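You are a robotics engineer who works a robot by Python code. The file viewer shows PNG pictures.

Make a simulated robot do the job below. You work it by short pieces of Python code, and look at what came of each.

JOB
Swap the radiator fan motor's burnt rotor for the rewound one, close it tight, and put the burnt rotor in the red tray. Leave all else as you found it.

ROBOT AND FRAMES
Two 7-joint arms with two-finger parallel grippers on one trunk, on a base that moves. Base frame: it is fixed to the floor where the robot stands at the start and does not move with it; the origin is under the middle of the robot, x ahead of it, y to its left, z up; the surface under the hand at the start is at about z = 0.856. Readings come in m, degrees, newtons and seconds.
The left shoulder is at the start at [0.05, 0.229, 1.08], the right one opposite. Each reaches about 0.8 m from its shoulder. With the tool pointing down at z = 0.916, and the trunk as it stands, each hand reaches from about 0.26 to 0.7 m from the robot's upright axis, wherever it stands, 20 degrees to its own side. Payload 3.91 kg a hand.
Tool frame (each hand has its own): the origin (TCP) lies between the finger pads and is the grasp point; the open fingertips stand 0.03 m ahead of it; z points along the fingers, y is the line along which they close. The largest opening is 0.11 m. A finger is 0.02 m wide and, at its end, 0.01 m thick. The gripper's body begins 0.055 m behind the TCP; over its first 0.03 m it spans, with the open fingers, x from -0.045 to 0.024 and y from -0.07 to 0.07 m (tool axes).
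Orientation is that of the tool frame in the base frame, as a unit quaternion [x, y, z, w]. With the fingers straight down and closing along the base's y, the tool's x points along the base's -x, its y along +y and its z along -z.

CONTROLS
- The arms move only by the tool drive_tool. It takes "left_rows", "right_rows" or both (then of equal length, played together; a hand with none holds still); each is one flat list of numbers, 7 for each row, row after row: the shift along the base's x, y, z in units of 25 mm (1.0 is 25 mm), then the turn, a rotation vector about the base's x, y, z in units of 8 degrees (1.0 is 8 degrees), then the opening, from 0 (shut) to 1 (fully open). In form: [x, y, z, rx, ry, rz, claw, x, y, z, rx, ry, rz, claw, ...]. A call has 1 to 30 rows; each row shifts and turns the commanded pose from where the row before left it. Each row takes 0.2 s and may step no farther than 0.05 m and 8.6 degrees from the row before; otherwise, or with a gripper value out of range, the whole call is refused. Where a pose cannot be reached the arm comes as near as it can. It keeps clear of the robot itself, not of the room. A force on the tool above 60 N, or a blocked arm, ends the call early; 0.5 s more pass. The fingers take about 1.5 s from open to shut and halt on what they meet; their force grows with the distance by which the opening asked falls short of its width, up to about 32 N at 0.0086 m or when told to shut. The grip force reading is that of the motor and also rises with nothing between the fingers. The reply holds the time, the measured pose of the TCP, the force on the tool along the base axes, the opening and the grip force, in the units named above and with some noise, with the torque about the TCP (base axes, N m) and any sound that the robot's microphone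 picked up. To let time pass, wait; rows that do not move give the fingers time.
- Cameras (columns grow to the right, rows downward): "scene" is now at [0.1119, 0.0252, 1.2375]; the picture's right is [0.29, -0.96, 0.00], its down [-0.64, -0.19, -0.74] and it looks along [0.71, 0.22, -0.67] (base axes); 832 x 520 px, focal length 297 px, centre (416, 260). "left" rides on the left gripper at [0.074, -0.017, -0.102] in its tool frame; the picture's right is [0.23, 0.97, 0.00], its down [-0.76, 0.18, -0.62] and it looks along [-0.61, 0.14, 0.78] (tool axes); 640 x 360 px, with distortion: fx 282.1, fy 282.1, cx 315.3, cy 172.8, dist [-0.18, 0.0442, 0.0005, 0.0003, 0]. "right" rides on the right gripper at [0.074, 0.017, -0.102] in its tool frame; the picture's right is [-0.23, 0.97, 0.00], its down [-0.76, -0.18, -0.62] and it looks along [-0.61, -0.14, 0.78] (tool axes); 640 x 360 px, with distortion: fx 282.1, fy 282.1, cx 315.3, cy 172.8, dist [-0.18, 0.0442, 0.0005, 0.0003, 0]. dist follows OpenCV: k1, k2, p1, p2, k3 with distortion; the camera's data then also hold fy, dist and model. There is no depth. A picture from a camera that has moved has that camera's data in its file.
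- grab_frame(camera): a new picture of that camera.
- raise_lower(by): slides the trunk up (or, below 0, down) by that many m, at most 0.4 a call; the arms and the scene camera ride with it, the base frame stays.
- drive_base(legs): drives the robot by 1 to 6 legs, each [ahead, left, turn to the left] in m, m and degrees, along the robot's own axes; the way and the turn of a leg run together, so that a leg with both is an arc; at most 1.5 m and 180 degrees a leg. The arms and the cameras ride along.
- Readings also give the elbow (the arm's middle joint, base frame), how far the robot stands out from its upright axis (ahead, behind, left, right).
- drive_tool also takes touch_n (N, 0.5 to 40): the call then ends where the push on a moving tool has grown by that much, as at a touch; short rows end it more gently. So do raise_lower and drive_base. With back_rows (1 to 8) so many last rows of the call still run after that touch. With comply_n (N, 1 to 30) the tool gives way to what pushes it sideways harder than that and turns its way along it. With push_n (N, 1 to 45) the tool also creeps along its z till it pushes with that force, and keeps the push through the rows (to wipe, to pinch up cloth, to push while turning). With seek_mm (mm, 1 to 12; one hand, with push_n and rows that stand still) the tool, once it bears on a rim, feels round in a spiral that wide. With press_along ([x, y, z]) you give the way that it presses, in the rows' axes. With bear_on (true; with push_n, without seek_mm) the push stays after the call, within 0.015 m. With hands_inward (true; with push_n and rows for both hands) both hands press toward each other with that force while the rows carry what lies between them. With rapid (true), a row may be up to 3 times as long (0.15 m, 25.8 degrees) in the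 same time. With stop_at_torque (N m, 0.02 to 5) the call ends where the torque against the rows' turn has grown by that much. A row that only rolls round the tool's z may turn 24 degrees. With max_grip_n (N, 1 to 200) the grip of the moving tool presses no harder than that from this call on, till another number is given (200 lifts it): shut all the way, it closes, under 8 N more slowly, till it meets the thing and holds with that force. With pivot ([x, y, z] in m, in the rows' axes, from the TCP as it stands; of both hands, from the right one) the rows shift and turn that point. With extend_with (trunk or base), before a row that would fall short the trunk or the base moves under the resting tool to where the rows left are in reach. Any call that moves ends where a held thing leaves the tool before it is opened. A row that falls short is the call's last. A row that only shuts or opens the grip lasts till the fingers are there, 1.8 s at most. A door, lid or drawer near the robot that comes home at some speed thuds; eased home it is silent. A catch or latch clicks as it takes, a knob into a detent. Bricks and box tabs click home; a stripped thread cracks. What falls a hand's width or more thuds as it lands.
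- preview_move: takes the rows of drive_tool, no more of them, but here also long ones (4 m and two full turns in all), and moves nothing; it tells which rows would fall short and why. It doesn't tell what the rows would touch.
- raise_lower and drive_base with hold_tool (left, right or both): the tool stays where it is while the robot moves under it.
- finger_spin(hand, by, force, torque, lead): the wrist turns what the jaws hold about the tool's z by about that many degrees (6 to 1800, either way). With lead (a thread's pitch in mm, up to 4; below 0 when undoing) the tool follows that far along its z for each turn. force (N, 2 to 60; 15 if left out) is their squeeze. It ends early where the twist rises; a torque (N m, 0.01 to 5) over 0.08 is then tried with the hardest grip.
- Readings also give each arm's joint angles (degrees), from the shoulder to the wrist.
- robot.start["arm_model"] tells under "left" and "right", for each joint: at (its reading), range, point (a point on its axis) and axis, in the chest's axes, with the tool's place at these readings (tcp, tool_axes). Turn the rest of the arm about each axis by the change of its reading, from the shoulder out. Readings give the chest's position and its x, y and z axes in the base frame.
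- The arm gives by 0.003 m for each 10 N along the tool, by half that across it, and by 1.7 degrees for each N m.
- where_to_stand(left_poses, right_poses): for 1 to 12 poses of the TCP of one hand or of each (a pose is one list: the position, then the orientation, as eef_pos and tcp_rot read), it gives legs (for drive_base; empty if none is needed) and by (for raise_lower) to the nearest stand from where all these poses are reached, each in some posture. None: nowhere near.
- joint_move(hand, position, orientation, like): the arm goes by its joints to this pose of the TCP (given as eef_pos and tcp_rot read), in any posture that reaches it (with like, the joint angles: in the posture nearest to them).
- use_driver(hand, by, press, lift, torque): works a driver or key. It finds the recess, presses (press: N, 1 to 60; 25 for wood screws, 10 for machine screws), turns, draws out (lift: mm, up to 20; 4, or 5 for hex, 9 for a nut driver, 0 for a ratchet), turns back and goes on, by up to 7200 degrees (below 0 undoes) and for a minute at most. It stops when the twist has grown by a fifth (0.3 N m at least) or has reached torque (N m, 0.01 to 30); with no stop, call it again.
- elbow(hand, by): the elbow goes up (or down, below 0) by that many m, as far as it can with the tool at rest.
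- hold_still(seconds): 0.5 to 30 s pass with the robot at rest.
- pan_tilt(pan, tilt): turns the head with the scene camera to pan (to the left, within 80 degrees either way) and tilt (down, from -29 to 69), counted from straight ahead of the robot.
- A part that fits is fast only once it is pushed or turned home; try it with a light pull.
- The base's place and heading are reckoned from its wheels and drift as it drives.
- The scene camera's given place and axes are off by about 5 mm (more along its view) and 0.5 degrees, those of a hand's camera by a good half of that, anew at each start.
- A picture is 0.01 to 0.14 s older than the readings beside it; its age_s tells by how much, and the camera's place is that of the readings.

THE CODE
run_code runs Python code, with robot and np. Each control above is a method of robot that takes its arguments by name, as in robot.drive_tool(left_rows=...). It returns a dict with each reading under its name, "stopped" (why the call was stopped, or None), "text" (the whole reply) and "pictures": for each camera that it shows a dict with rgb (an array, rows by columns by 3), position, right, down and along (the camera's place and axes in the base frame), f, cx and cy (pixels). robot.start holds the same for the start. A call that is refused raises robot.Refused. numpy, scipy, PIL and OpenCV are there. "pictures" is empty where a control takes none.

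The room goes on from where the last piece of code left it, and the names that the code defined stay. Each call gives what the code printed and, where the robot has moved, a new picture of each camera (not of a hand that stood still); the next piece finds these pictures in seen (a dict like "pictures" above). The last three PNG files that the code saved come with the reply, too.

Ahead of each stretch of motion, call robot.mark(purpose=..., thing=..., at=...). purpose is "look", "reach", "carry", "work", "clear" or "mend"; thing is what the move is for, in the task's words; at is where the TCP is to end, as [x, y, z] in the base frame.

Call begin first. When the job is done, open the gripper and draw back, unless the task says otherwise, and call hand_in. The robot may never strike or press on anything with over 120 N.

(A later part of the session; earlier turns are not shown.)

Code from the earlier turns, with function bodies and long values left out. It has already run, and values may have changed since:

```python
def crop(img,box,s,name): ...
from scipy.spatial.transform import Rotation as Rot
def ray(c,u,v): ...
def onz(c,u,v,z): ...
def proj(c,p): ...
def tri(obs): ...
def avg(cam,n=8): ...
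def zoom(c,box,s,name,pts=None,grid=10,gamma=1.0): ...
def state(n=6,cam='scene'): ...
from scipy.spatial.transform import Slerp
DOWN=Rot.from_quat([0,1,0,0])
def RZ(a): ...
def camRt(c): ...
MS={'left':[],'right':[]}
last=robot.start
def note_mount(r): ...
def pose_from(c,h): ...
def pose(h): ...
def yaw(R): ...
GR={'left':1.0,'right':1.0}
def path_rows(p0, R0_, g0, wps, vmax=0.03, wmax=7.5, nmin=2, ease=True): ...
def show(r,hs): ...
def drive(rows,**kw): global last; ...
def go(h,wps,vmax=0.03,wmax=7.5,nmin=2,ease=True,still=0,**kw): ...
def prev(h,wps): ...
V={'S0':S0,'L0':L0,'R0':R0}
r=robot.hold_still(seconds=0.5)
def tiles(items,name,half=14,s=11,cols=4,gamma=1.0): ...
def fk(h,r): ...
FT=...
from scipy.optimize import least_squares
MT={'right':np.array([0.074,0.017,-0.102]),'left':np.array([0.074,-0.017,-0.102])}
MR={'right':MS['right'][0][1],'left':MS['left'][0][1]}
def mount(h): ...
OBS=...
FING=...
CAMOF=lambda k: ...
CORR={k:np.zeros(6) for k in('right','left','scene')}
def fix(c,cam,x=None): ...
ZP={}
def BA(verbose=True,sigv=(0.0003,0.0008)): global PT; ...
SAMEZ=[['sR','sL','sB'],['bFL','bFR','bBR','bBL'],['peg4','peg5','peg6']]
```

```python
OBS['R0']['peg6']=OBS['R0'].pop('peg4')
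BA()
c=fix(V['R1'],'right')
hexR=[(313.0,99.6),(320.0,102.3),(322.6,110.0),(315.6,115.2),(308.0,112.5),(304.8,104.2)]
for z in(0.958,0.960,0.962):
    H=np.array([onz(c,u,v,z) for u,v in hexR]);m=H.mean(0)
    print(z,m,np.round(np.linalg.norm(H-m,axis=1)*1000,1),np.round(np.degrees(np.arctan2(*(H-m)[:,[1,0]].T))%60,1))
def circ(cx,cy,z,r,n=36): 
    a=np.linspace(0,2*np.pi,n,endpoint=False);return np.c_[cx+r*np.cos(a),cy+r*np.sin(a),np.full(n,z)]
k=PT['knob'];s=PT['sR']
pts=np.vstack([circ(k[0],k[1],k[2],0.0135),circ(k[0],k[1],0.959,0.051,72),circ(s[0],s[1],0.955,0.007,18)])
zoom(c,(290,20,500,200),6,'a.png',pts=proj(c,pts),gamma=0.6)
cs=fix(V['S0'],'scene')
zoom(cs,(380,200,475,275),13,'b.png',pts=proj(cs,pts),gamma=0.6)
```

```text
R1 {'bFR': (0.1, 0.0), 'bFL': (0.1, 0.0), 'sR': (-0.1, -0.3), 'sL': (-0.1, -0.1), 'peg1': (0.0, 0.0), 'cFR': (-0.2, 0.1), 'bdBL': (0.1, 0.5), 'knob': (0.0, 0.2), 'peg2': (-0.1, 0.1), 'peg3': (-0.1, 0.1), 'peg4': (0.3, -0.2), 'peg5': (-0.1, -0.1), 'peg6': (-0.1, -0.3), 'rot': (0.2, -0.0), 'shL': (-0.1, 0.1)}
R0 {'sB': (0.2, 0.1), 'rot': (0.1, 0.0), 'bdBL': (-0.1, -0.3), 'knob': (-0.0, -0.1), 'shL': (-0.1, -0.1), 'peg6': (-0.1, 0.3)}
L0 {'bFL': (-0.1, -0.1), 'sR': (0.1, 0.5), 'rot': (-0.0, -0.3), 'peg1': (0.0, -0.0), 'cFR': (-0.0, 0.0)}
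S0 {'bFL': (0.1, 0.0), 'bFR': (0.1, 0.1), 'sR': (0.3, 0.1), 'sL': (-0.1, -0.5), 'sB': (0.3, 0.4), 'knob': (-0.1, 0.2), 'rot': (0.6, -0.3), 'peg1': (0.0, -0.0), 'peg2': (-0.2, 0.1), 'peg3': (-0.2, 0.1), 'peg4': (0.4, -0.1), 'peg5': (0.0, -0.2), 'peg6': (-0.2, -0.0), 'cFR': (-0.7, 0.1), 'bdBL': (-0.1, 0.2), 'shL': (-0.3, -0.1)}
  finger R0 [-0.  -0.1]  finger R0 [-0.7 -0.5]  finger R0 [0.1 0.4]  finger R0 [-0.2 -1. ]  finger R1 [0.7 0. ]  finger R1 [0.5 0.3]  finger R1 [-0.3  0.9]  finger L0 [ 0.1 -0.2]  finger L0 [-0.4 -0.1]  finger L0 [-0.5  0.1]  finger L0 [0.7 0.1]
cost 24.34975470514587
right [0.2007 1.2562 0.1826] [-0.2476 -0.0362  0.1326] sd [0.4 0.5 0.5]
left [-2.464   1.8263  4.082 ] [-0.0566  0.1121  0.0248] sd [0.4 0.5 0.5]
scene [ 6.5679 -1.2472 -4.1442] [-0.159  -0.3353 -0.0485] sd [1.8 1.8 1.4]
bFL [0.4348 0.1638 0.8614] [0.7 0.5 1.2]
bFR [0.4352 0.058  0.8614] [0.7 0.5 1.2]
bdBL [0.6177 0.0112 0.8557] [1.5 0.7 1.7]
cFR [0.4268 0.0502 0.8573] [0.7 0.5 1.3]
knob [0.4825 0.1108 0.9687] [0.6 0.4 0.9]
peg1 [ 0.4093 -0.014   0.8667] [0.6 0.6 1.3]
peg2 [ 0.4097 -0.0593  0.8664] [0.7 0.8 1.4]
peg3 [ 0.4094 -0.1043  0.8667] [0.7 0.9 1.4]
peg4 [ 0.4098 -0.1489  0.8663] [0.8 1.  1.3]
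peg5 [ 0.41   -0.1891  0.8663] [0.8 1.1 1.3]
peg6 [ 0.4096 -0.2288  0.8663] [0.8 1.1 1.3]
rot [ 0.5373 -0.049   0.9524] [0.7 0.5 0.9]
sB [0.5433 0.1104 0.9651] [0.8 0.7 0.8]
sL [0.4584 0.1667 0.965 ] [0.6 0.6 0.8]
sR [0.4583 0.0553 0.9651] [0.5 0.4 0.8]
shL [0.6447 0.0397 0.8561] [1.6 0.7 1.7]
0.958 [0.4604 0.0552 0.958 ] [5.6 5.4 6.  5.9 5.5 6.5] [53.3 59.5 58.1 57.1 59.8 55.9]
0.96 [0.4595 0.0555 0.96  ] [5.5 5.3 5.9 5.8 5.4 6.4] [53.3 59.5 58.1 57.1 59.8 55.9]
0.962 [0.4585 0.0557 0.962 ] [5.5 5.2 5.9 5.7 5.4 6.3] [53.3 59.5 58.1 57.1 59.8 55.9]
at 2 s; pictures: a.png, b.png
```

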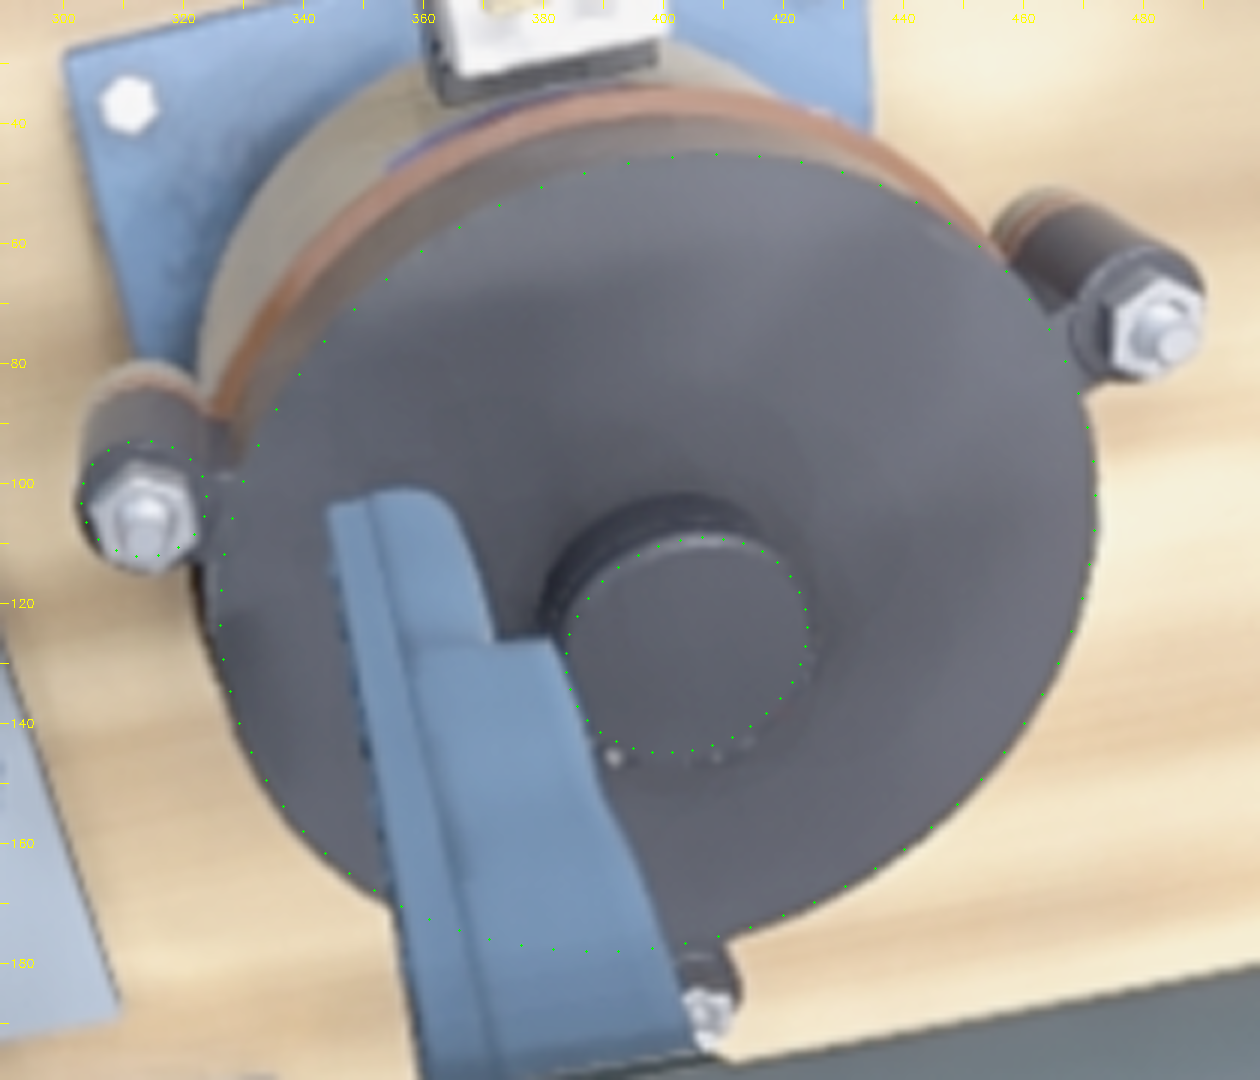

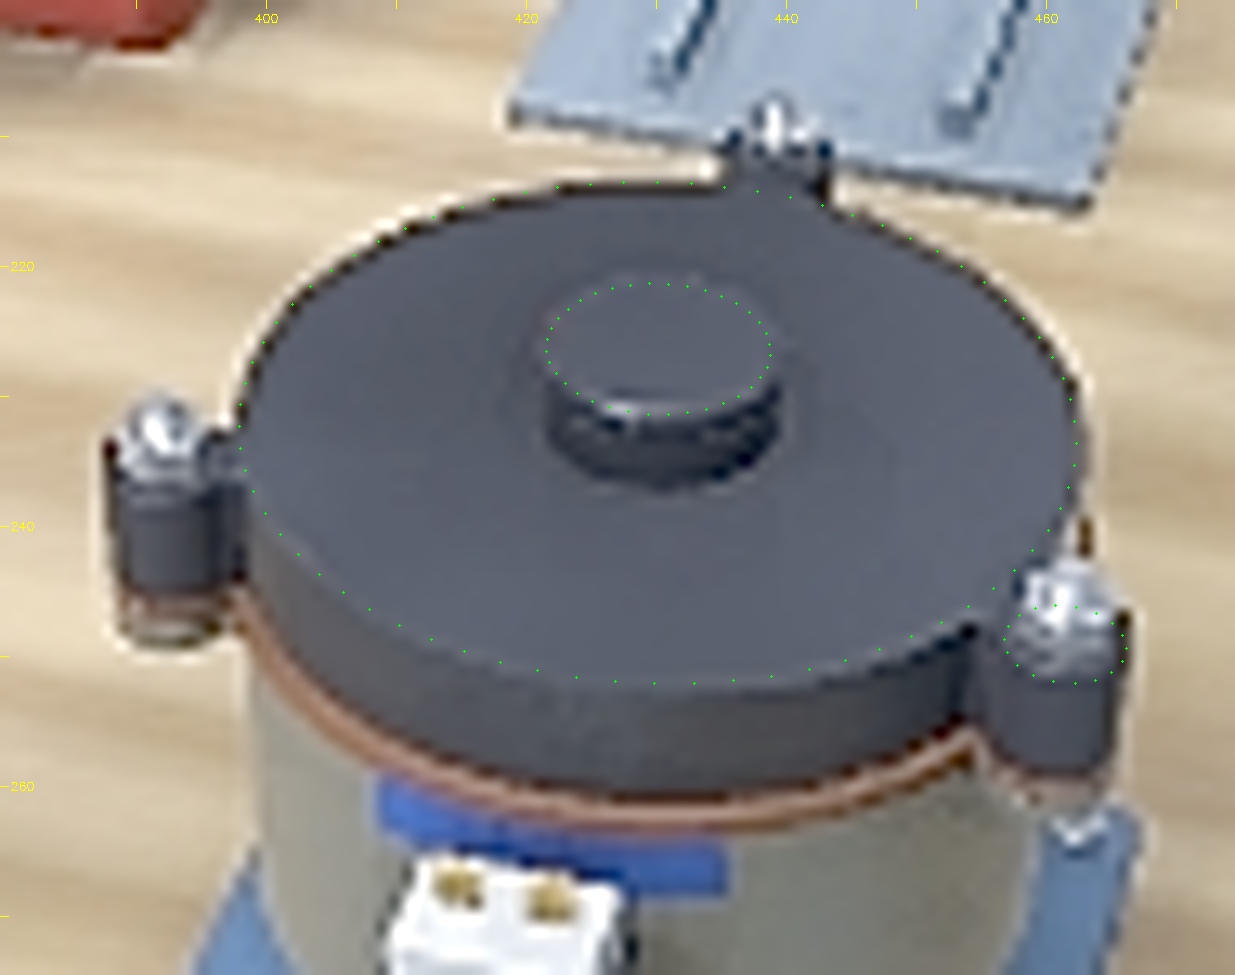

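```python
robot.mark(purpose='reach',thing='front right cover nut',at=[0.4583,0.0553,0.989])
r=go('right',[([0.4583,0.0553,0.996],RZ(-2.7),0.2)],vmax=0.015)
p,R=pose('right');print(p,yaw(R))
V['R2']=avg('right',4)
zoom(fix(V['R2'],'right'),(260,70,380,170),9,'a.png',pts=proj(fix(V['R2'],'right'),[PT['sR']]))
```

```text
t=3.7 stop=None | right p=[0.4576, 0.0532, 0.9951] ypr=[-2.4 -0.3 -0.2] F=[0.1, 0.0, 0.5] T=[-0.01, 0.01, -0.01] gap=0.0218 gf=0.1
   >> right joints allow a turn about the tool's z of: [310.0, -60.0]
[0.4582 0.0534 0.9961] [-2.4232 -0.3772 -0.2745]
at 4 s; pictures: scene, right, a.png
```

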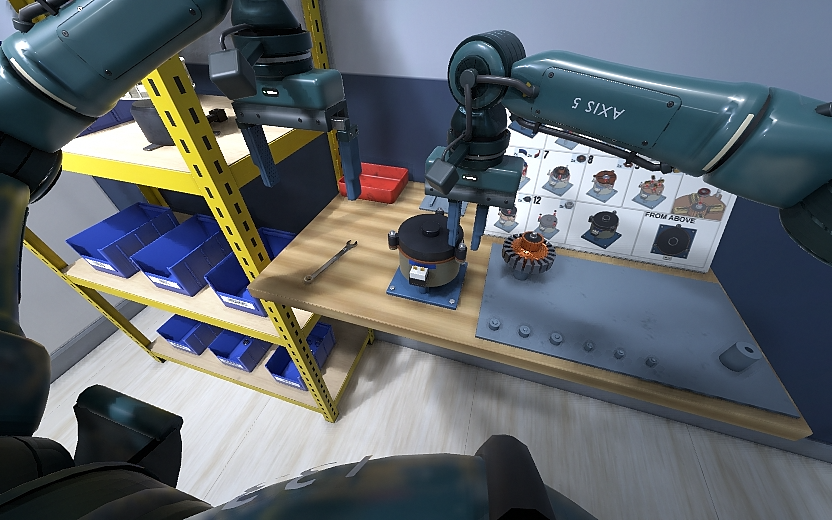

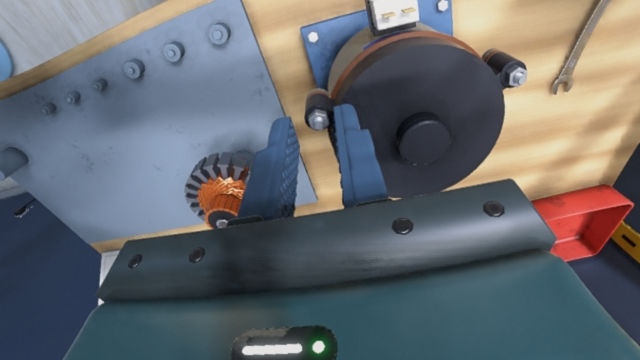

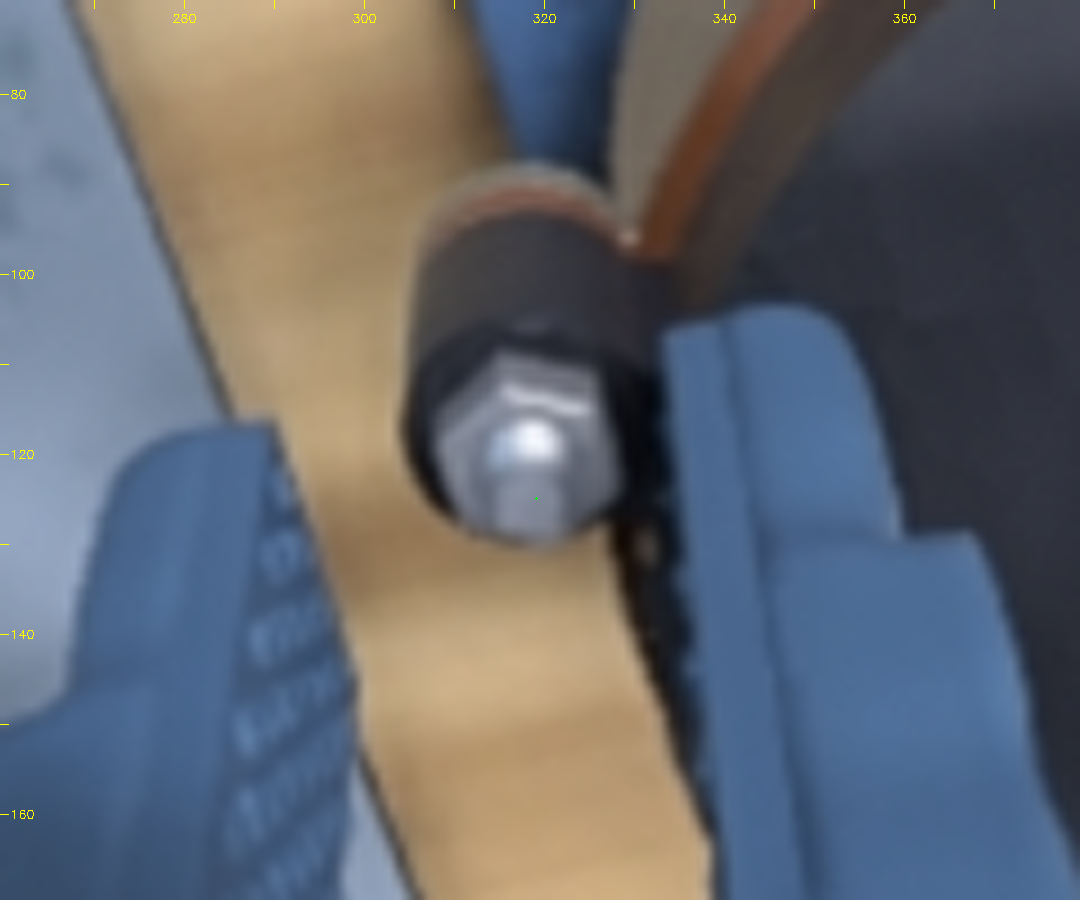

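```python
r=go('right',[([0.4583,0.0553,0.993],RZ(-2.7),0.2),([0.4583,0.0553,0.985],RZ(-2.7),0.2)],vmax=0.002,touch_n=3)
p,R=pose('right');print(p,yaw(R))
V['R3']=avg('right',4)
zoom(fix(V['R3'],'right'),(260,70,380,170),9,'a.png',pts=proj(fix(V['R3'],'right'),[PT['sR']]))
```

```text
t=5.6 stop=stopped in row 7 (right hand): the force on the tool changed by as much as was asked; the commanded pose now lies on the row's line, as far along as the tool got | right p=[0.4573, 0.0568, 0.9889] ypr=[-2.9 -0.1  0.3] F=[1.3, -0.1, 1.5] T=[-0.02, -0.01, -0.03] gap=0.0218 gf=0.0
   >> right joints allow a turn about the tool's z of: [300.0, -60.0] / stopped in row 7 (right hand): the force on the tool changed by as much as was asked; the commanded pose now lies on the row's line, as far along as the tool got
[0.459  0.058  0.9884] [-3.0089 -0.1472  0.2994]
at 6 s; pictures: scene, right, a.png
```

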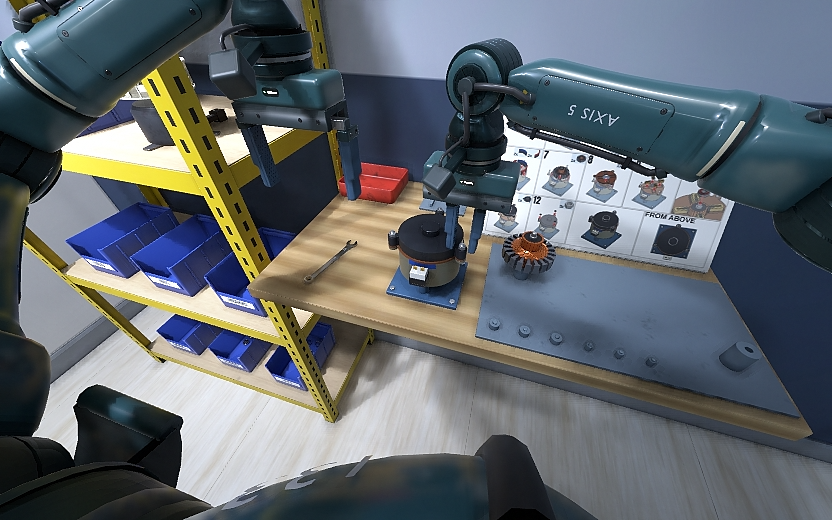

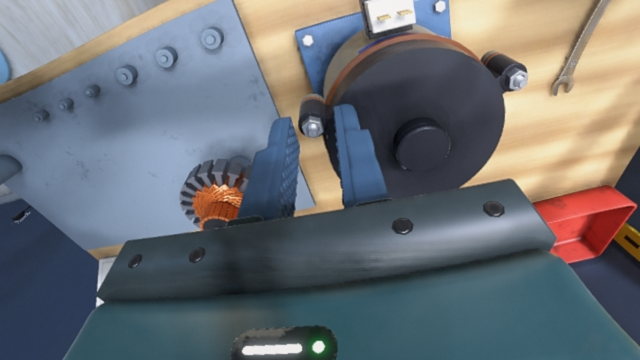

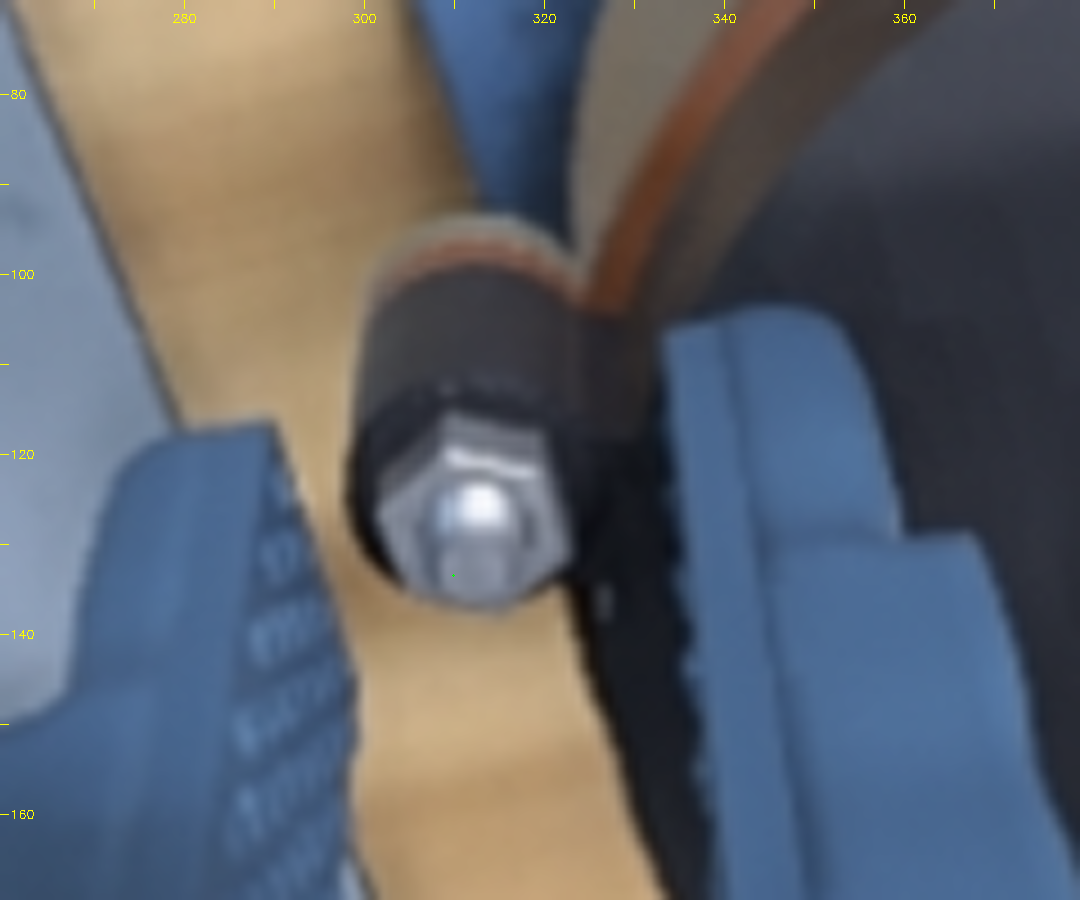

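```python
print(last['right_joint angles'])
CMD={'right':[np.array([0.4587,0.0570,0.9880]),Rot.from_euler('zyx',[-2.92,0.12,0.24],degrees=True)*DOWN],'left':list(pose('left'))}
print(CMD['left'][0],yaw(CMD['left'][1]))
LOG=[]
def drive(rows,**kw):
    global last
    n=max(len(v) for v in rows.values())
    for h in rows:
        while len(rows[h])<n: rows[h].append([0]*6+[rows[h][-1][6]])
    for i in range(0,n,30):
        a={h+'_rows':[float(x) for row in v[i:i+30] for x in row] for h,v in rows.items()}
        r=robot.drive_tool(**a,**kw);last=r
        show(r,list(rows))
        for h in rows:
            p,R=CMD[h];path=[(p.copy(),R,GR[h])]
            piv=np.array(kw['pivot']) if 'pivot' in kw else np.zeros(3)
            pl=R.inv().apply(piv)
            for row in rows[h][i:i+30]:
                q=p+R.apply(pl)+0.025*np.array(row[:3]);R=Rot.from_rotvec(np.radians(8*np.array(row[3:6])))*R;p=q-R.apply(pl);path.append((p.copy(),R,row[6]))
            pm,Rm=pose(h)
            if r['stopped']:
                import re
                m=re.search(r'row (\d+)',r['stopped']);k=min(int(m.group(1)),len(path)-1) if m else len(path)-1
                best=None
                for j in range(max(1,k-3),k+1):
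                    for t in np.linspace(0,1,21):
                        pp=path[j-1][0]*(1-t)+path[j][0]*t;RR=Slerp([0,1],Rot.concatenate([path[j-1][1],path[j][1]]))(t)
                        e=np.linalg.norm(pp-pm)**2+(0.1*(RR*Rm.inv()).magnitude())**2
                        if best is None or e<best[0]: best=(e,pp,RR)
                CMD[h]=[best[1],best[2]];GR[h]=path[k][2]
            else:
                CMD[h]=[p,R];GR[h]=path[-1][2]
            print('   cam',h,pm,np.round(yaw(Rm),2),'cmd',CMD[h][0],np.round(yaw(CMD[h][1]),2),'err mm',np.round((pm-CMD[h][0])*1000,1),'q',r[h+'_joint angles'])
            LOG.append((h,CMD[h][0].copy(),pm,np.array(r[h+'_eef_pos']),r[h+'_joint angles'],r[h+'_ft_force']))
        if r['stopped']: break
    return r
def rows_for(h,wps,vmax=0.03,wmax=7.5,nmin=2,ease=True,still=0):
    p,R=CMD[h]
    rows,g=path_rows(p,R,GR[h],wps,vmax,wmax,nmin,ease)
    return rows+[[0]*6+[g]]*still
def go(h,wps,vmax=0.03,wmax=7.5,nmin=2,ease=True,still=0,**kw):
    return drive({h:rows_for(h,wps,vmax,wmax,nmin,ease,still)},**kw)
def sync(h):
    CMD[h]=list(pose(h))
robot.mark(purpose='reach',thing='front right cover nut',at=[0.4583,0.0553,0.989])
rows=rows_for('right',[([0.4583,0.0553,0.9890],RZ(-2.7),0.17)])+[[0]*7]*3
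r=drive({'right':rows})
V['R4']=avg('right',4)
zoom(fix(V['R4'],'right'),(260,70,380,170),9,'a.png',pts=proj(fix(V['R4'],'right'),[PT['sR']]))
```

```text
[101.8, 2.8, -87.5, 75.4, -79.4, 95.6, -103.7]
[0.4014 0.2505 1.0853] [ 0.0044  0.0086 -0.1105]
t=7.0 stop=None | right p=[0.4579, 0.0552, 0.9873] ypr=[-2.3 -0.2  0.2] F=[1.5, 1.6, 0.0] T=[-0.03, -0.02, 0.05] gap=0.0096 gf=32.1
   >> right joints allow a turn about the tool's z of: [300.0, -60.0]
   cam right [0.4584 0.0553 0.989 ] [-2.44 -0.15  0.28] cmd [0.4583 0.0553 0.989 ] [-2.7  0.  -0. ] err mm [ 0.1 -0.  -0. ] q [101.8, 3.2, -87.4, 75.9, -79.4, 95.5, -104.1]
at 7 s; pictures: scene, right, a.png
```

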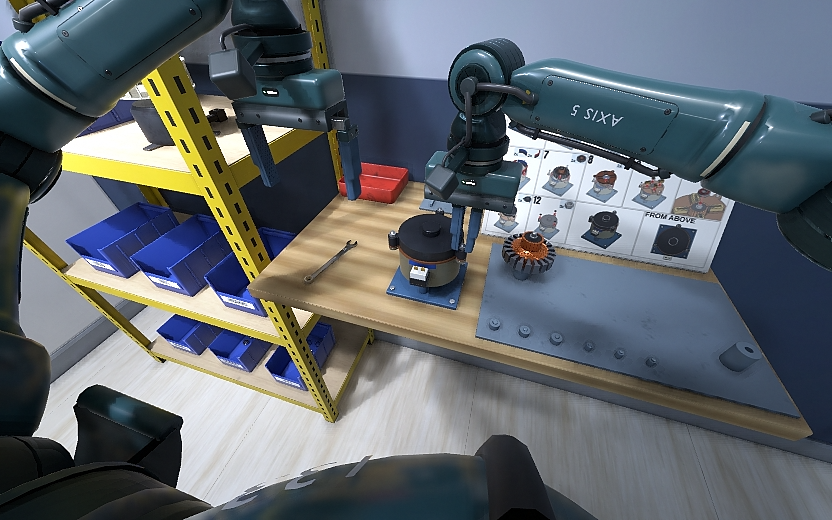

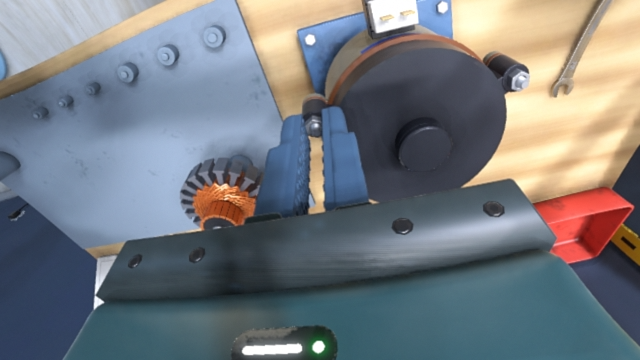

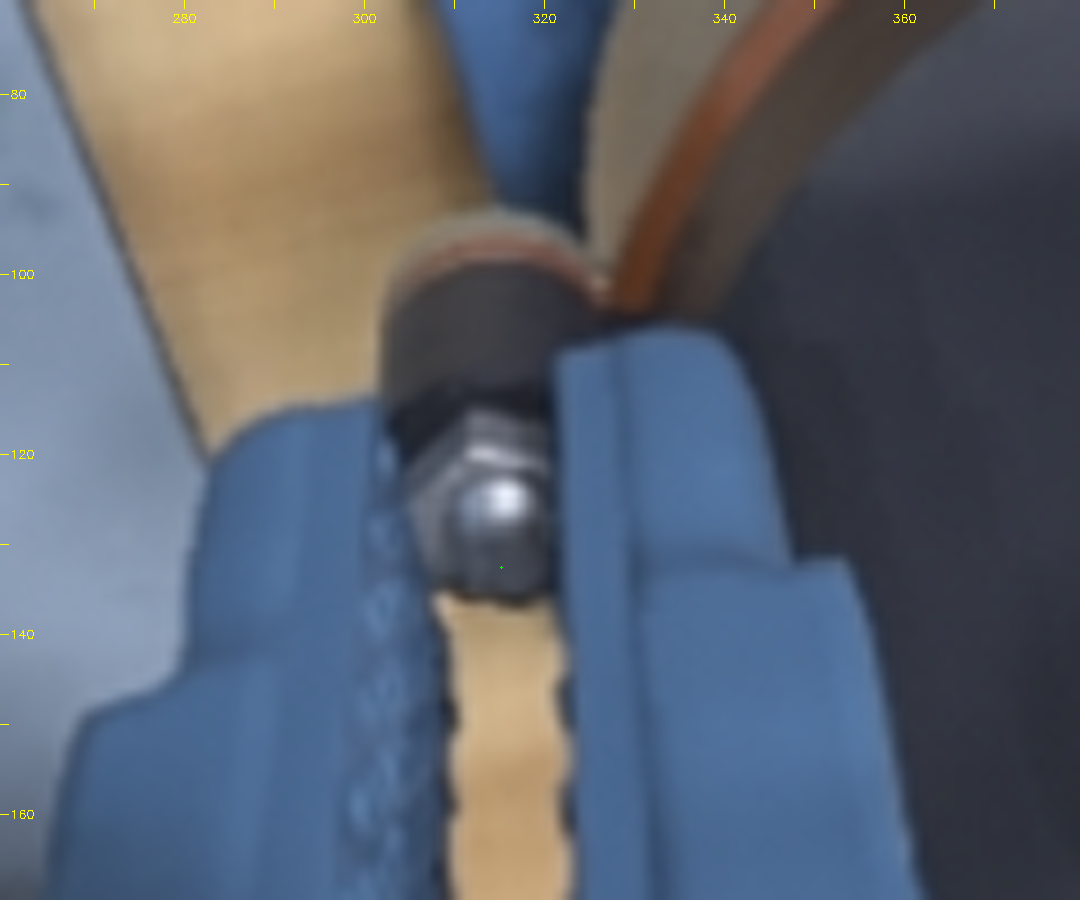

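```python
robot.mark(purpose='work',thing='front right cover nut',at=[0.4583,0.0553,0.989])
r=go('right',[([0.4583,0.0553,0.9890],RZ(17),0)],wmax=2.0,ease=False,stop_at_torque=0.3)
V['R5']=avg('right',4)
zoom(fix(V['R5'],'right'),(260,70,380,170),9,'a.png',pts=proj(fix(V['R5'],'right'),[PT['sR']]))
```

```text
t=9.3 stop=None | right p=[0.4584, 0.0564, 0.9885] ypr=[16.8 -0.2  0.1] F=[1.9, 0.7, 0.3] T=[-0.02, -0.13, -0.02] gap=0.0095 gf=32.2
   >> right joints allow a turn about the tool's z of: [320.0, -50.0]
   cam right [0.4585 0.0549 0.99  ] [16.81 -0.19  0.07] cmd [0.4583 0.0553 0.989 ] [17.  0. -0.] err mm [ 0.2 -0.4  1. ] q [101.1, 3.0, -86.5, 75.8, -80.4, 96.4, -123.1]
at 9 s; pictures: scene, right, a.png
```

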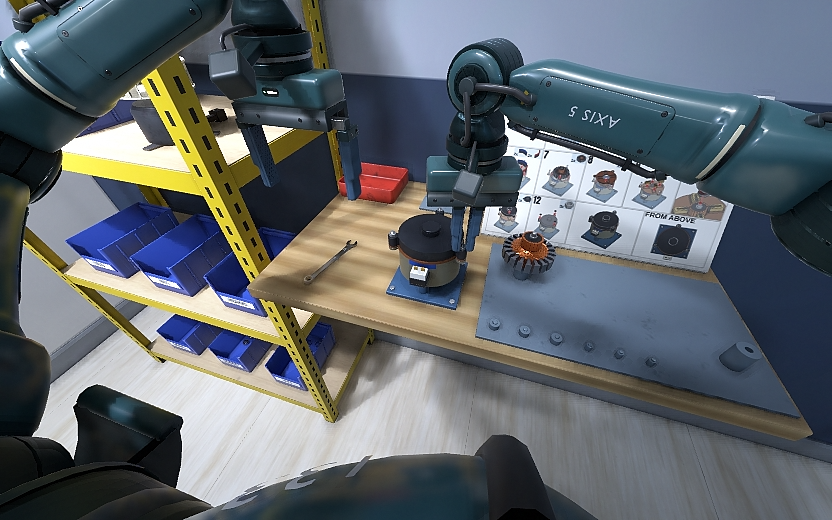

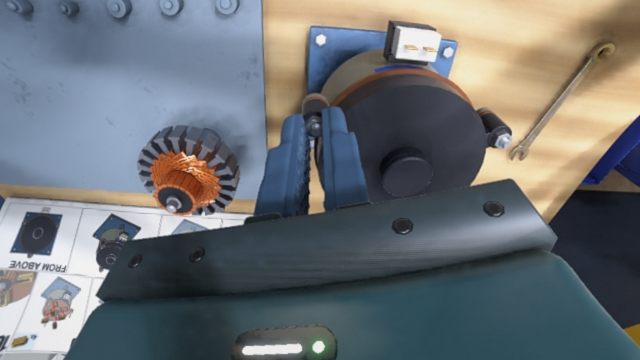

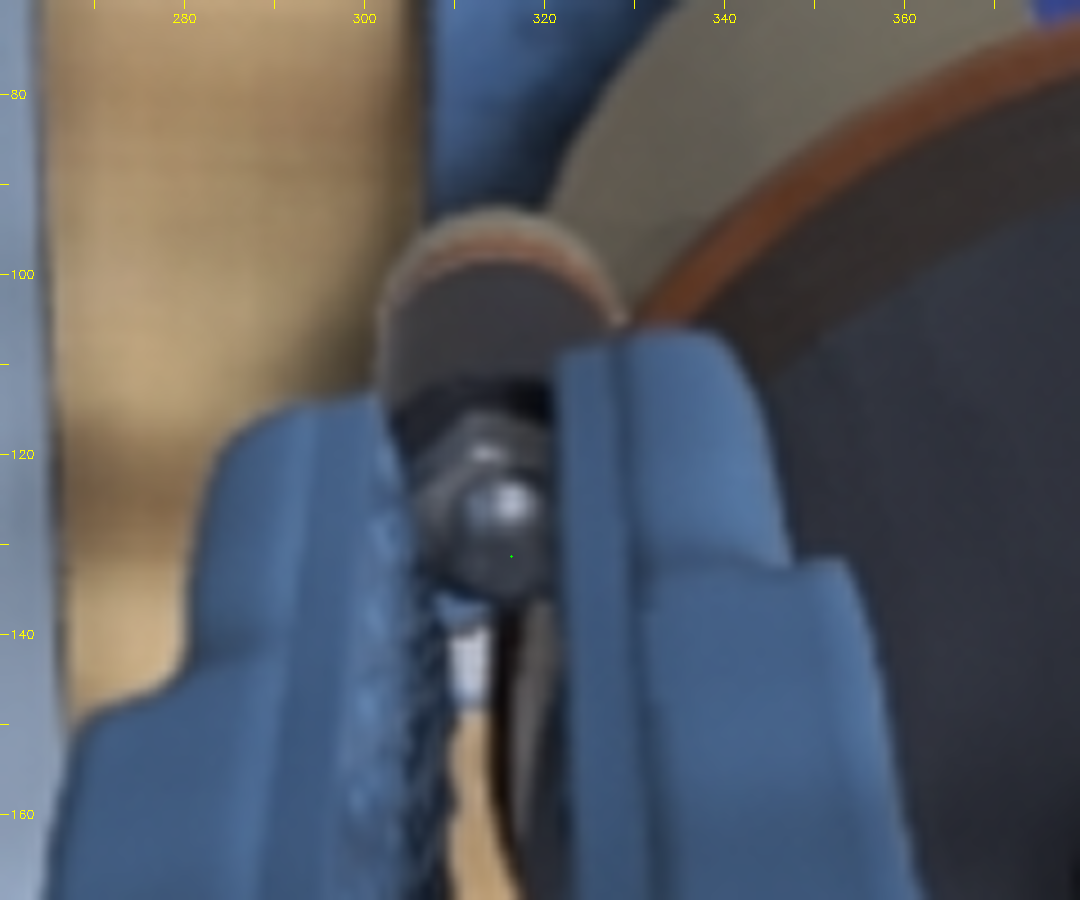

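```python
def spin(h,by,**kw):
    global last
    r=robot.finger_spin(hand=h,by=by,**kw);last=r;show(r,[h])
    pm,Rm=pose(h);print('   cam',pm,np.round(yaw(Rm),2),r[h+'_joint angles'])
    return r
r=spin('right',-1800,force=15,lead=-1.0)
V['R6']=avg('right',4)
zoom(fix(V['R6'],'right'),(260,70,380,170),9,'a.png',pts=proj(fix(V['R6'],'right'),[PT['sR']]),gamma=0.7)
```

```text
t=73.0 stop=None | right p=[0.4569, 0.0552, 0.9902] ypr=[38.2  0.3  0.6] F=[-1.1, 0.4, -0.2] T=[0.0, 0.01, 0.02] gap=0.0175 gf=0.0
   >> fingers rolled: -920.0 / strokes: 6
   cam [0.4567 0.0548 0.9907] [38.22  0.37  0.67] [97.0, 2.8, -80.5, 75.8, -85.0, 100.7, -144.0]
at 73 s; pictures: scene, right, a.png
```

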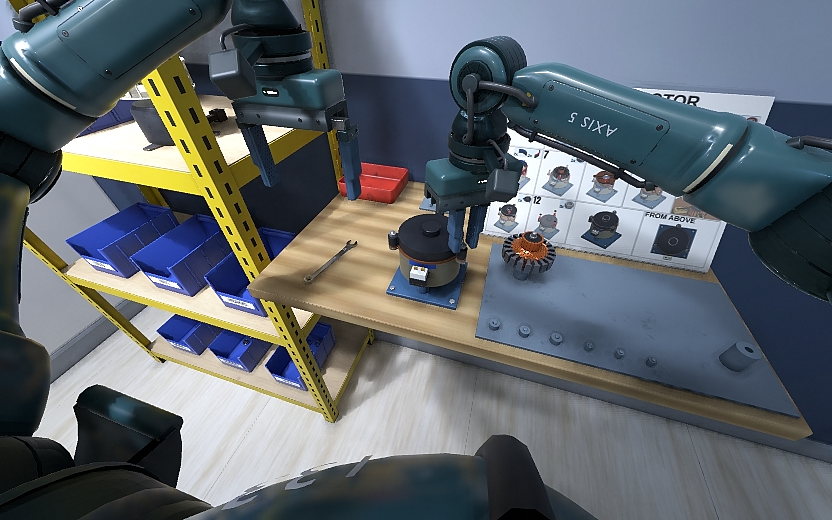

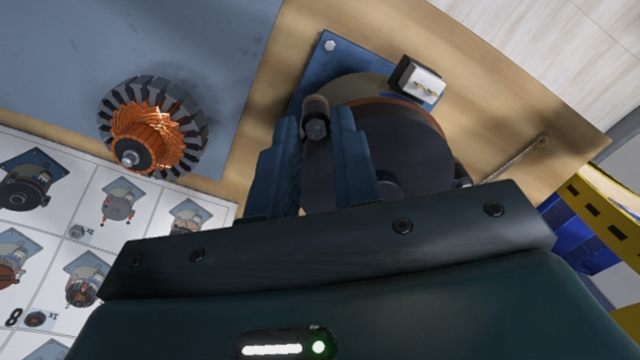

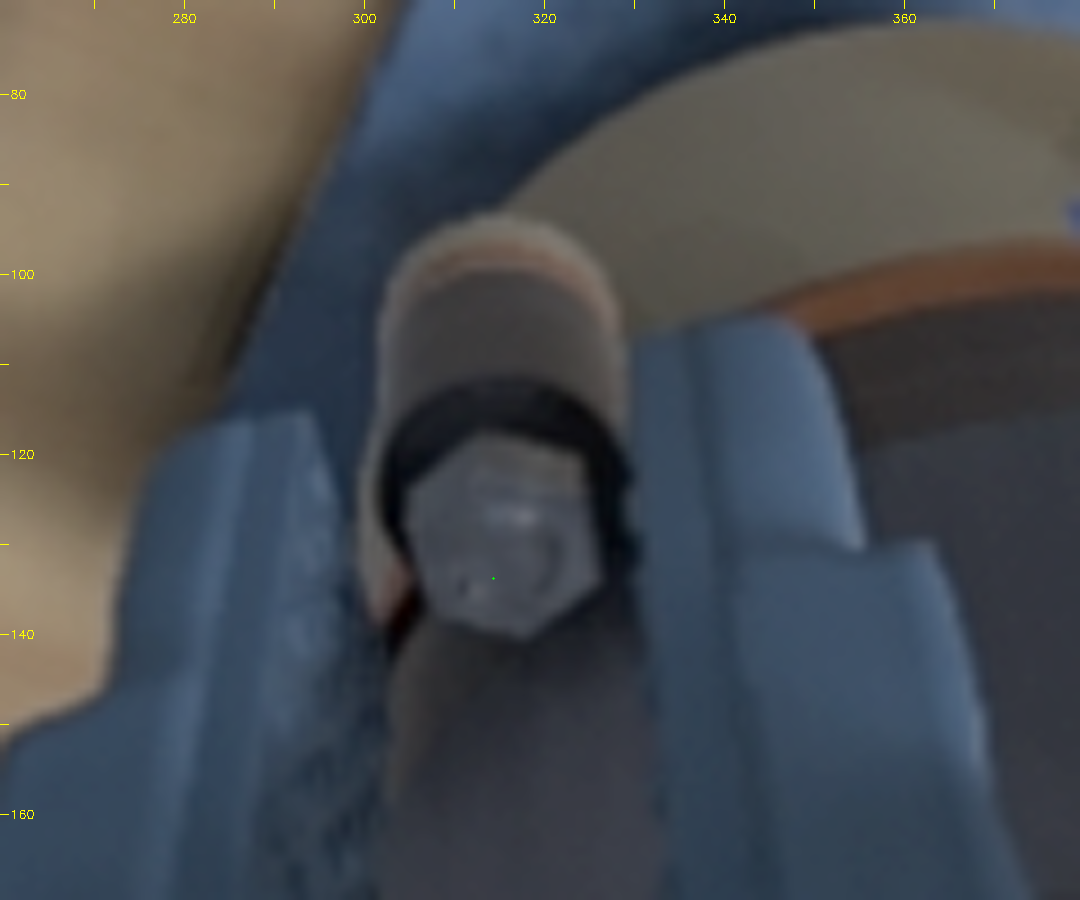

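```python
import time
t0=time.time()
r=spin('right',-1800,force=15,lead=-1.0)
print(time.time()-t0)
V['R7']=avg('right',4)
zoom(fix(V['R7'],'right'),(260,70,380,170),9,'a.png',pts=proj(fix(V['R7'],'right'),[PT['sR']]),gamma=0.7)
im=np.ascontiguousarray(V['R6']['rgb'][::-1,::-1]);zoom(im,(380,0,640,250),4.5,'b.png',grid=0,gamma=0.7)
```

```text
t=111.2 stop=it has come off its thread and is still held | right p=[0.4565, 0.0546, 0.9971] ypr=[38.9  0.6  0.6] F=[-0.5, -0.2, -0.4] T=[0.02, -0.01, 0.0] gap=0.0094 gf=16.9
   >> fingers rolled: -540.0 / strokes: 4 / stopped: it has come off its thread and is still held
   cam [0.4565 0.0548 0.9972] [38.83  0.46  0.74] [97.1, 2.6, -79.5, 75.4, -85.1, 101.8, -144.9]
86.57775640487671
at 111 s; pictures: scene, right, a.png, b.png
```

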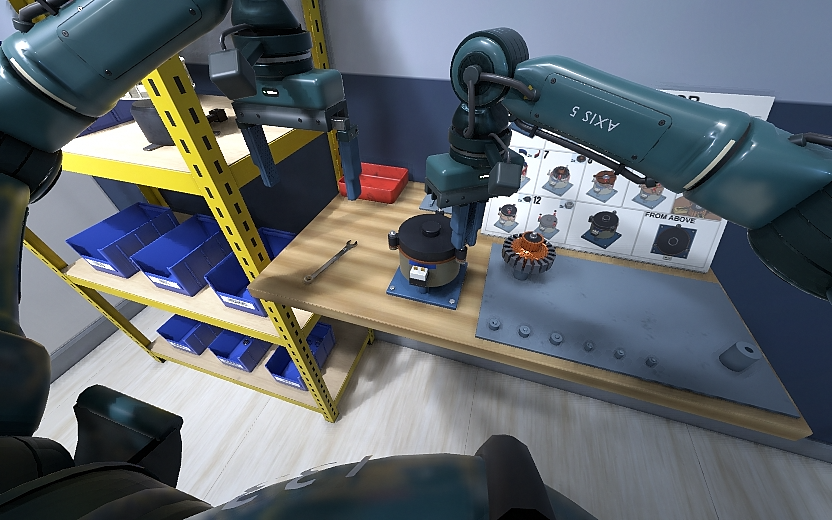

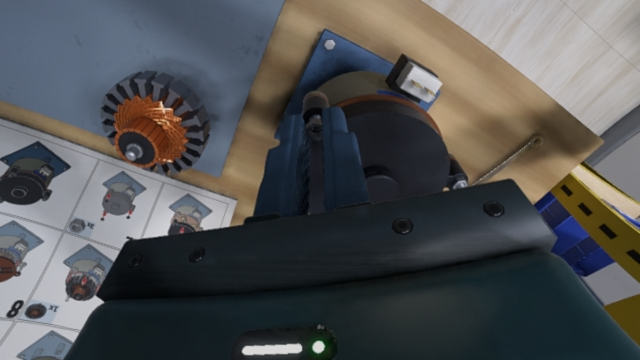

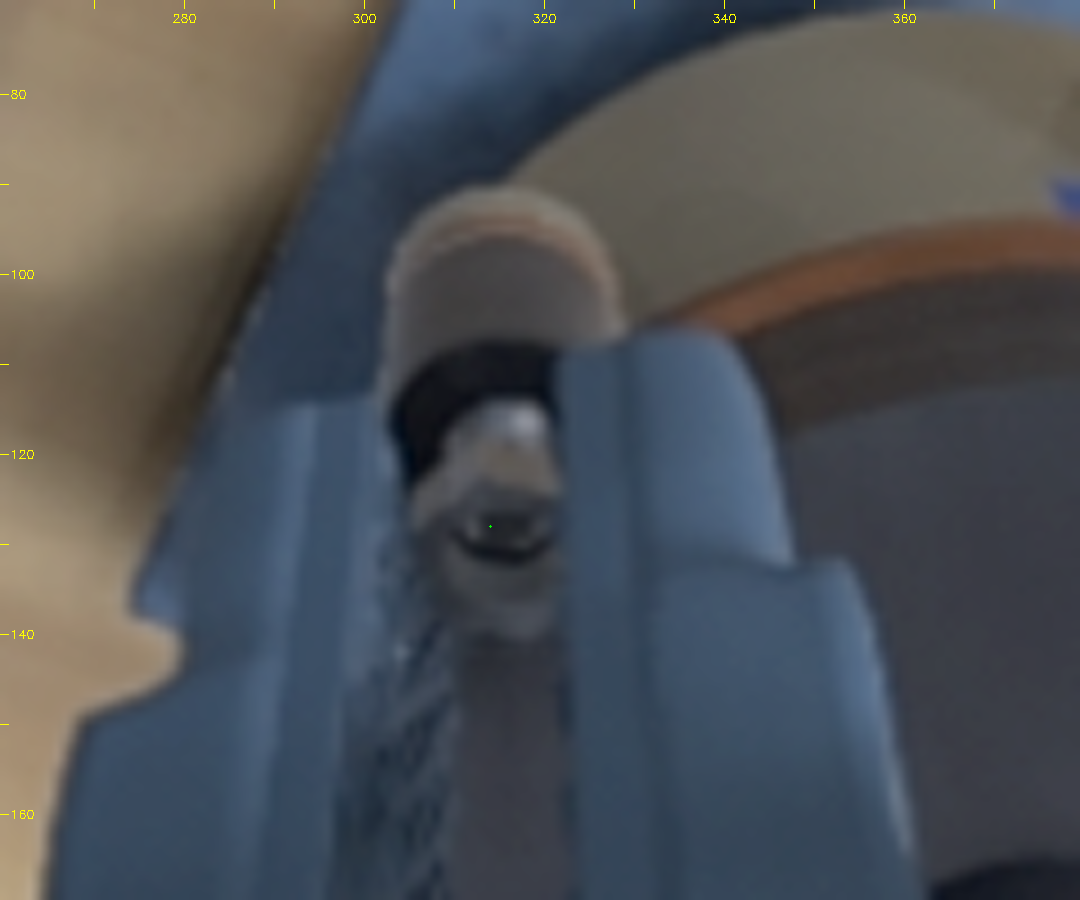

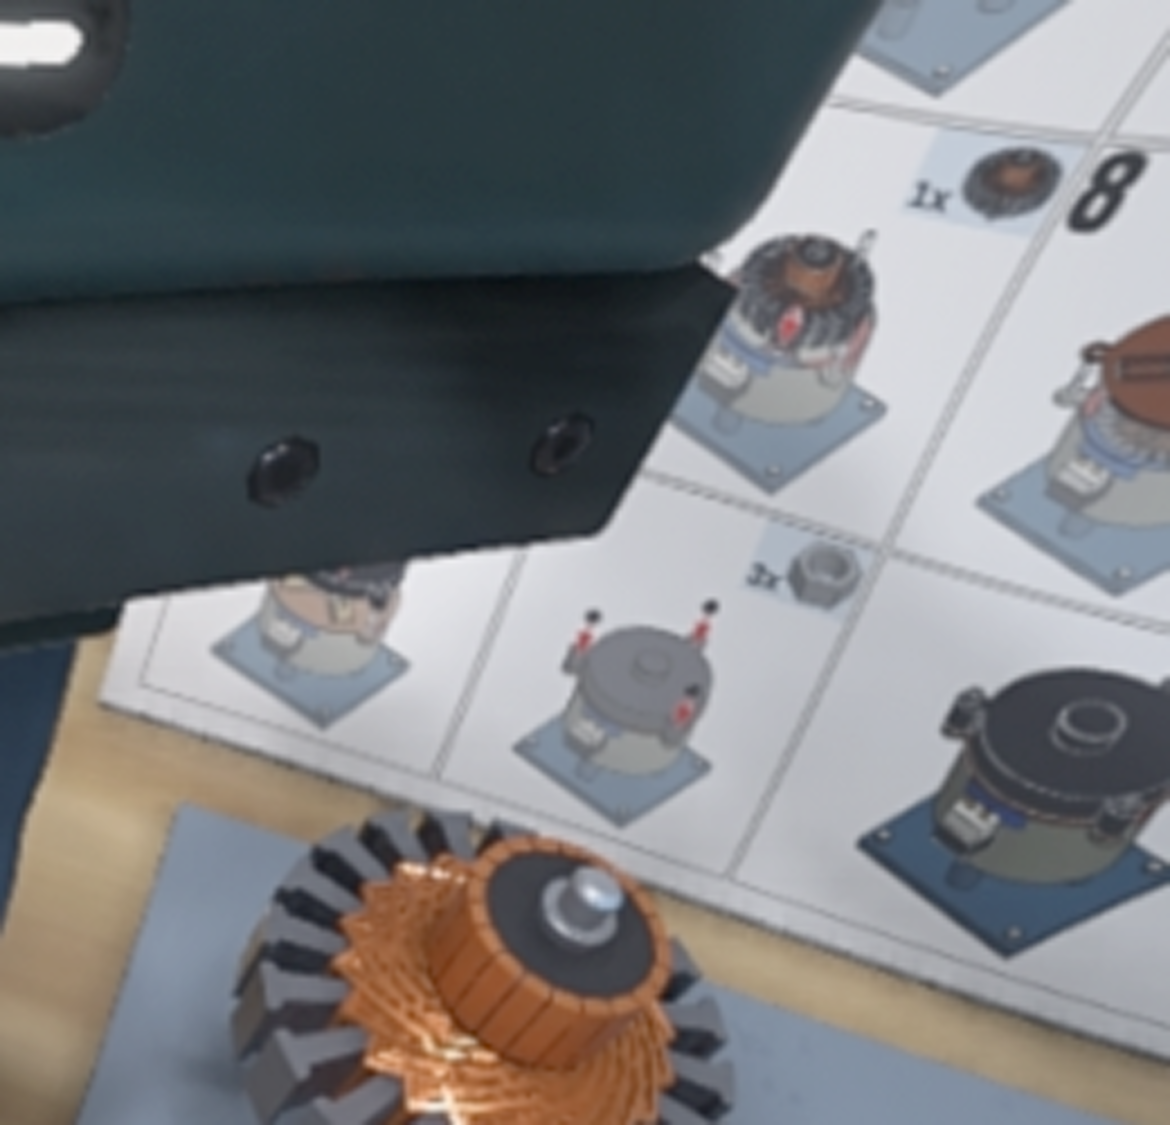

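```python
def inhand(c,h,u,v,z):
    p,R=pose_from(c,h);o,d=ray(fix(c,h),u,v);o=R.inv().apply(o-p);d=R.inv().apply(d)
    return o+d*(z-o[2])/d[2]
def toolproj(c,h,q):
    p,R=pose_from(c,h);return proj(fix(c,h),p+R.apply(q))
for z in(0.022,0.024,0.026): print(inhand(V['R7'],'right',315.5,131,z)*1000, inhand(V['R4'],'right',314.3,128,z)*1000)
CMD['right']=[np.array([0.4575,0.0550,0.9970]),RZ(38.8)];GR['right']=0
robot.mark(purpose='carry',thing='front right cover nut',at=[0.44,-0.15,0.887])
r=go('right',[([0.4575,0.0550,1.012],RZ(38.8),0),([0.452,0.03,1.02],RZ(33),0),([0.44,-0.10,0.985],RZ(8),0),([0.44,-0.15,0.93],RZ(0),0),([0.44,-0.15,0.897],RZ(0),0)],vmax=0.026)
V['R8']=avg('right',3)
r=go('right',[([0.44,-0.15,0.882],RZ(0),0)],vmax=0.0025,ease=False,touch_n=3)
V['R9']=avg('right',3)
zoom(V['R9'],(260,70,380,170),9,'a.png',gamma=0.7)
```

```text
[ 1.9913  0.5017 22.    ] [ 3.8325  0.3112 22.    ]
[ 0.8537  0.2378 24.    ] [ 2.7245  0.0442 24.    ]
[-0.284  -0.0261 26.    ] [ 1.6164 -0.2227 26.    ]
t=113.9 stop=None | right p=[0.4385, -0.1513, 0.8969] ypr=[0.2 0.  0.8] F=[0.0, 0.4, 0.0] T=[0.01, 0.02, 0.04] gap=0.0091 gf=31.8
   >> right joints allow a turn about the tool's z of: [280.0, -50.0]
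   cam right [ 0.4412 -0.151   0.8973] [ 0.35 -0.04  0.91] cmd [ 0.44  -0.15   0.897] [ 0.  0. -0.] err mm [ 1.2 -1.   0.3] q [88.7, 41.2, -87.5, 106.5, -90.2, 91.1, -115.0]
t=115.9 stop=stopped in row 7 (right hand): the force on the tool changed by as much as was asked; the commanded pose now lies on the row's line, as far along as the tool got | right p=[0.4382, -0.1503, 0.8867] ypr=[0.3 0.  0.8] F=[0.4, 0.4, 1.0] T=[0.0, -0.01, -0.02] gap=0.0091 gf=32.0
   >> right joints allow a turn about the tool's z of: [280.0, -50.0] / stopped in row 7 (right hand): the force on the tool changed by as much as was asked; the commanded pose now lies on the row's line, as far along as the tool got
   cam right [ 0.4396 -0.1503  0.8865] [ 0.32 -0.04  0.83] cmd [ 0.44   -0.15    0.8865] [ 0.  0. -0.] err mm [-0.4 -0.3  0. ] q [87.6, 41.2, -88.0, 106.8, -91.3, 90.2, -114.8]
at 116 s; pictures: scene, right, a.png
```

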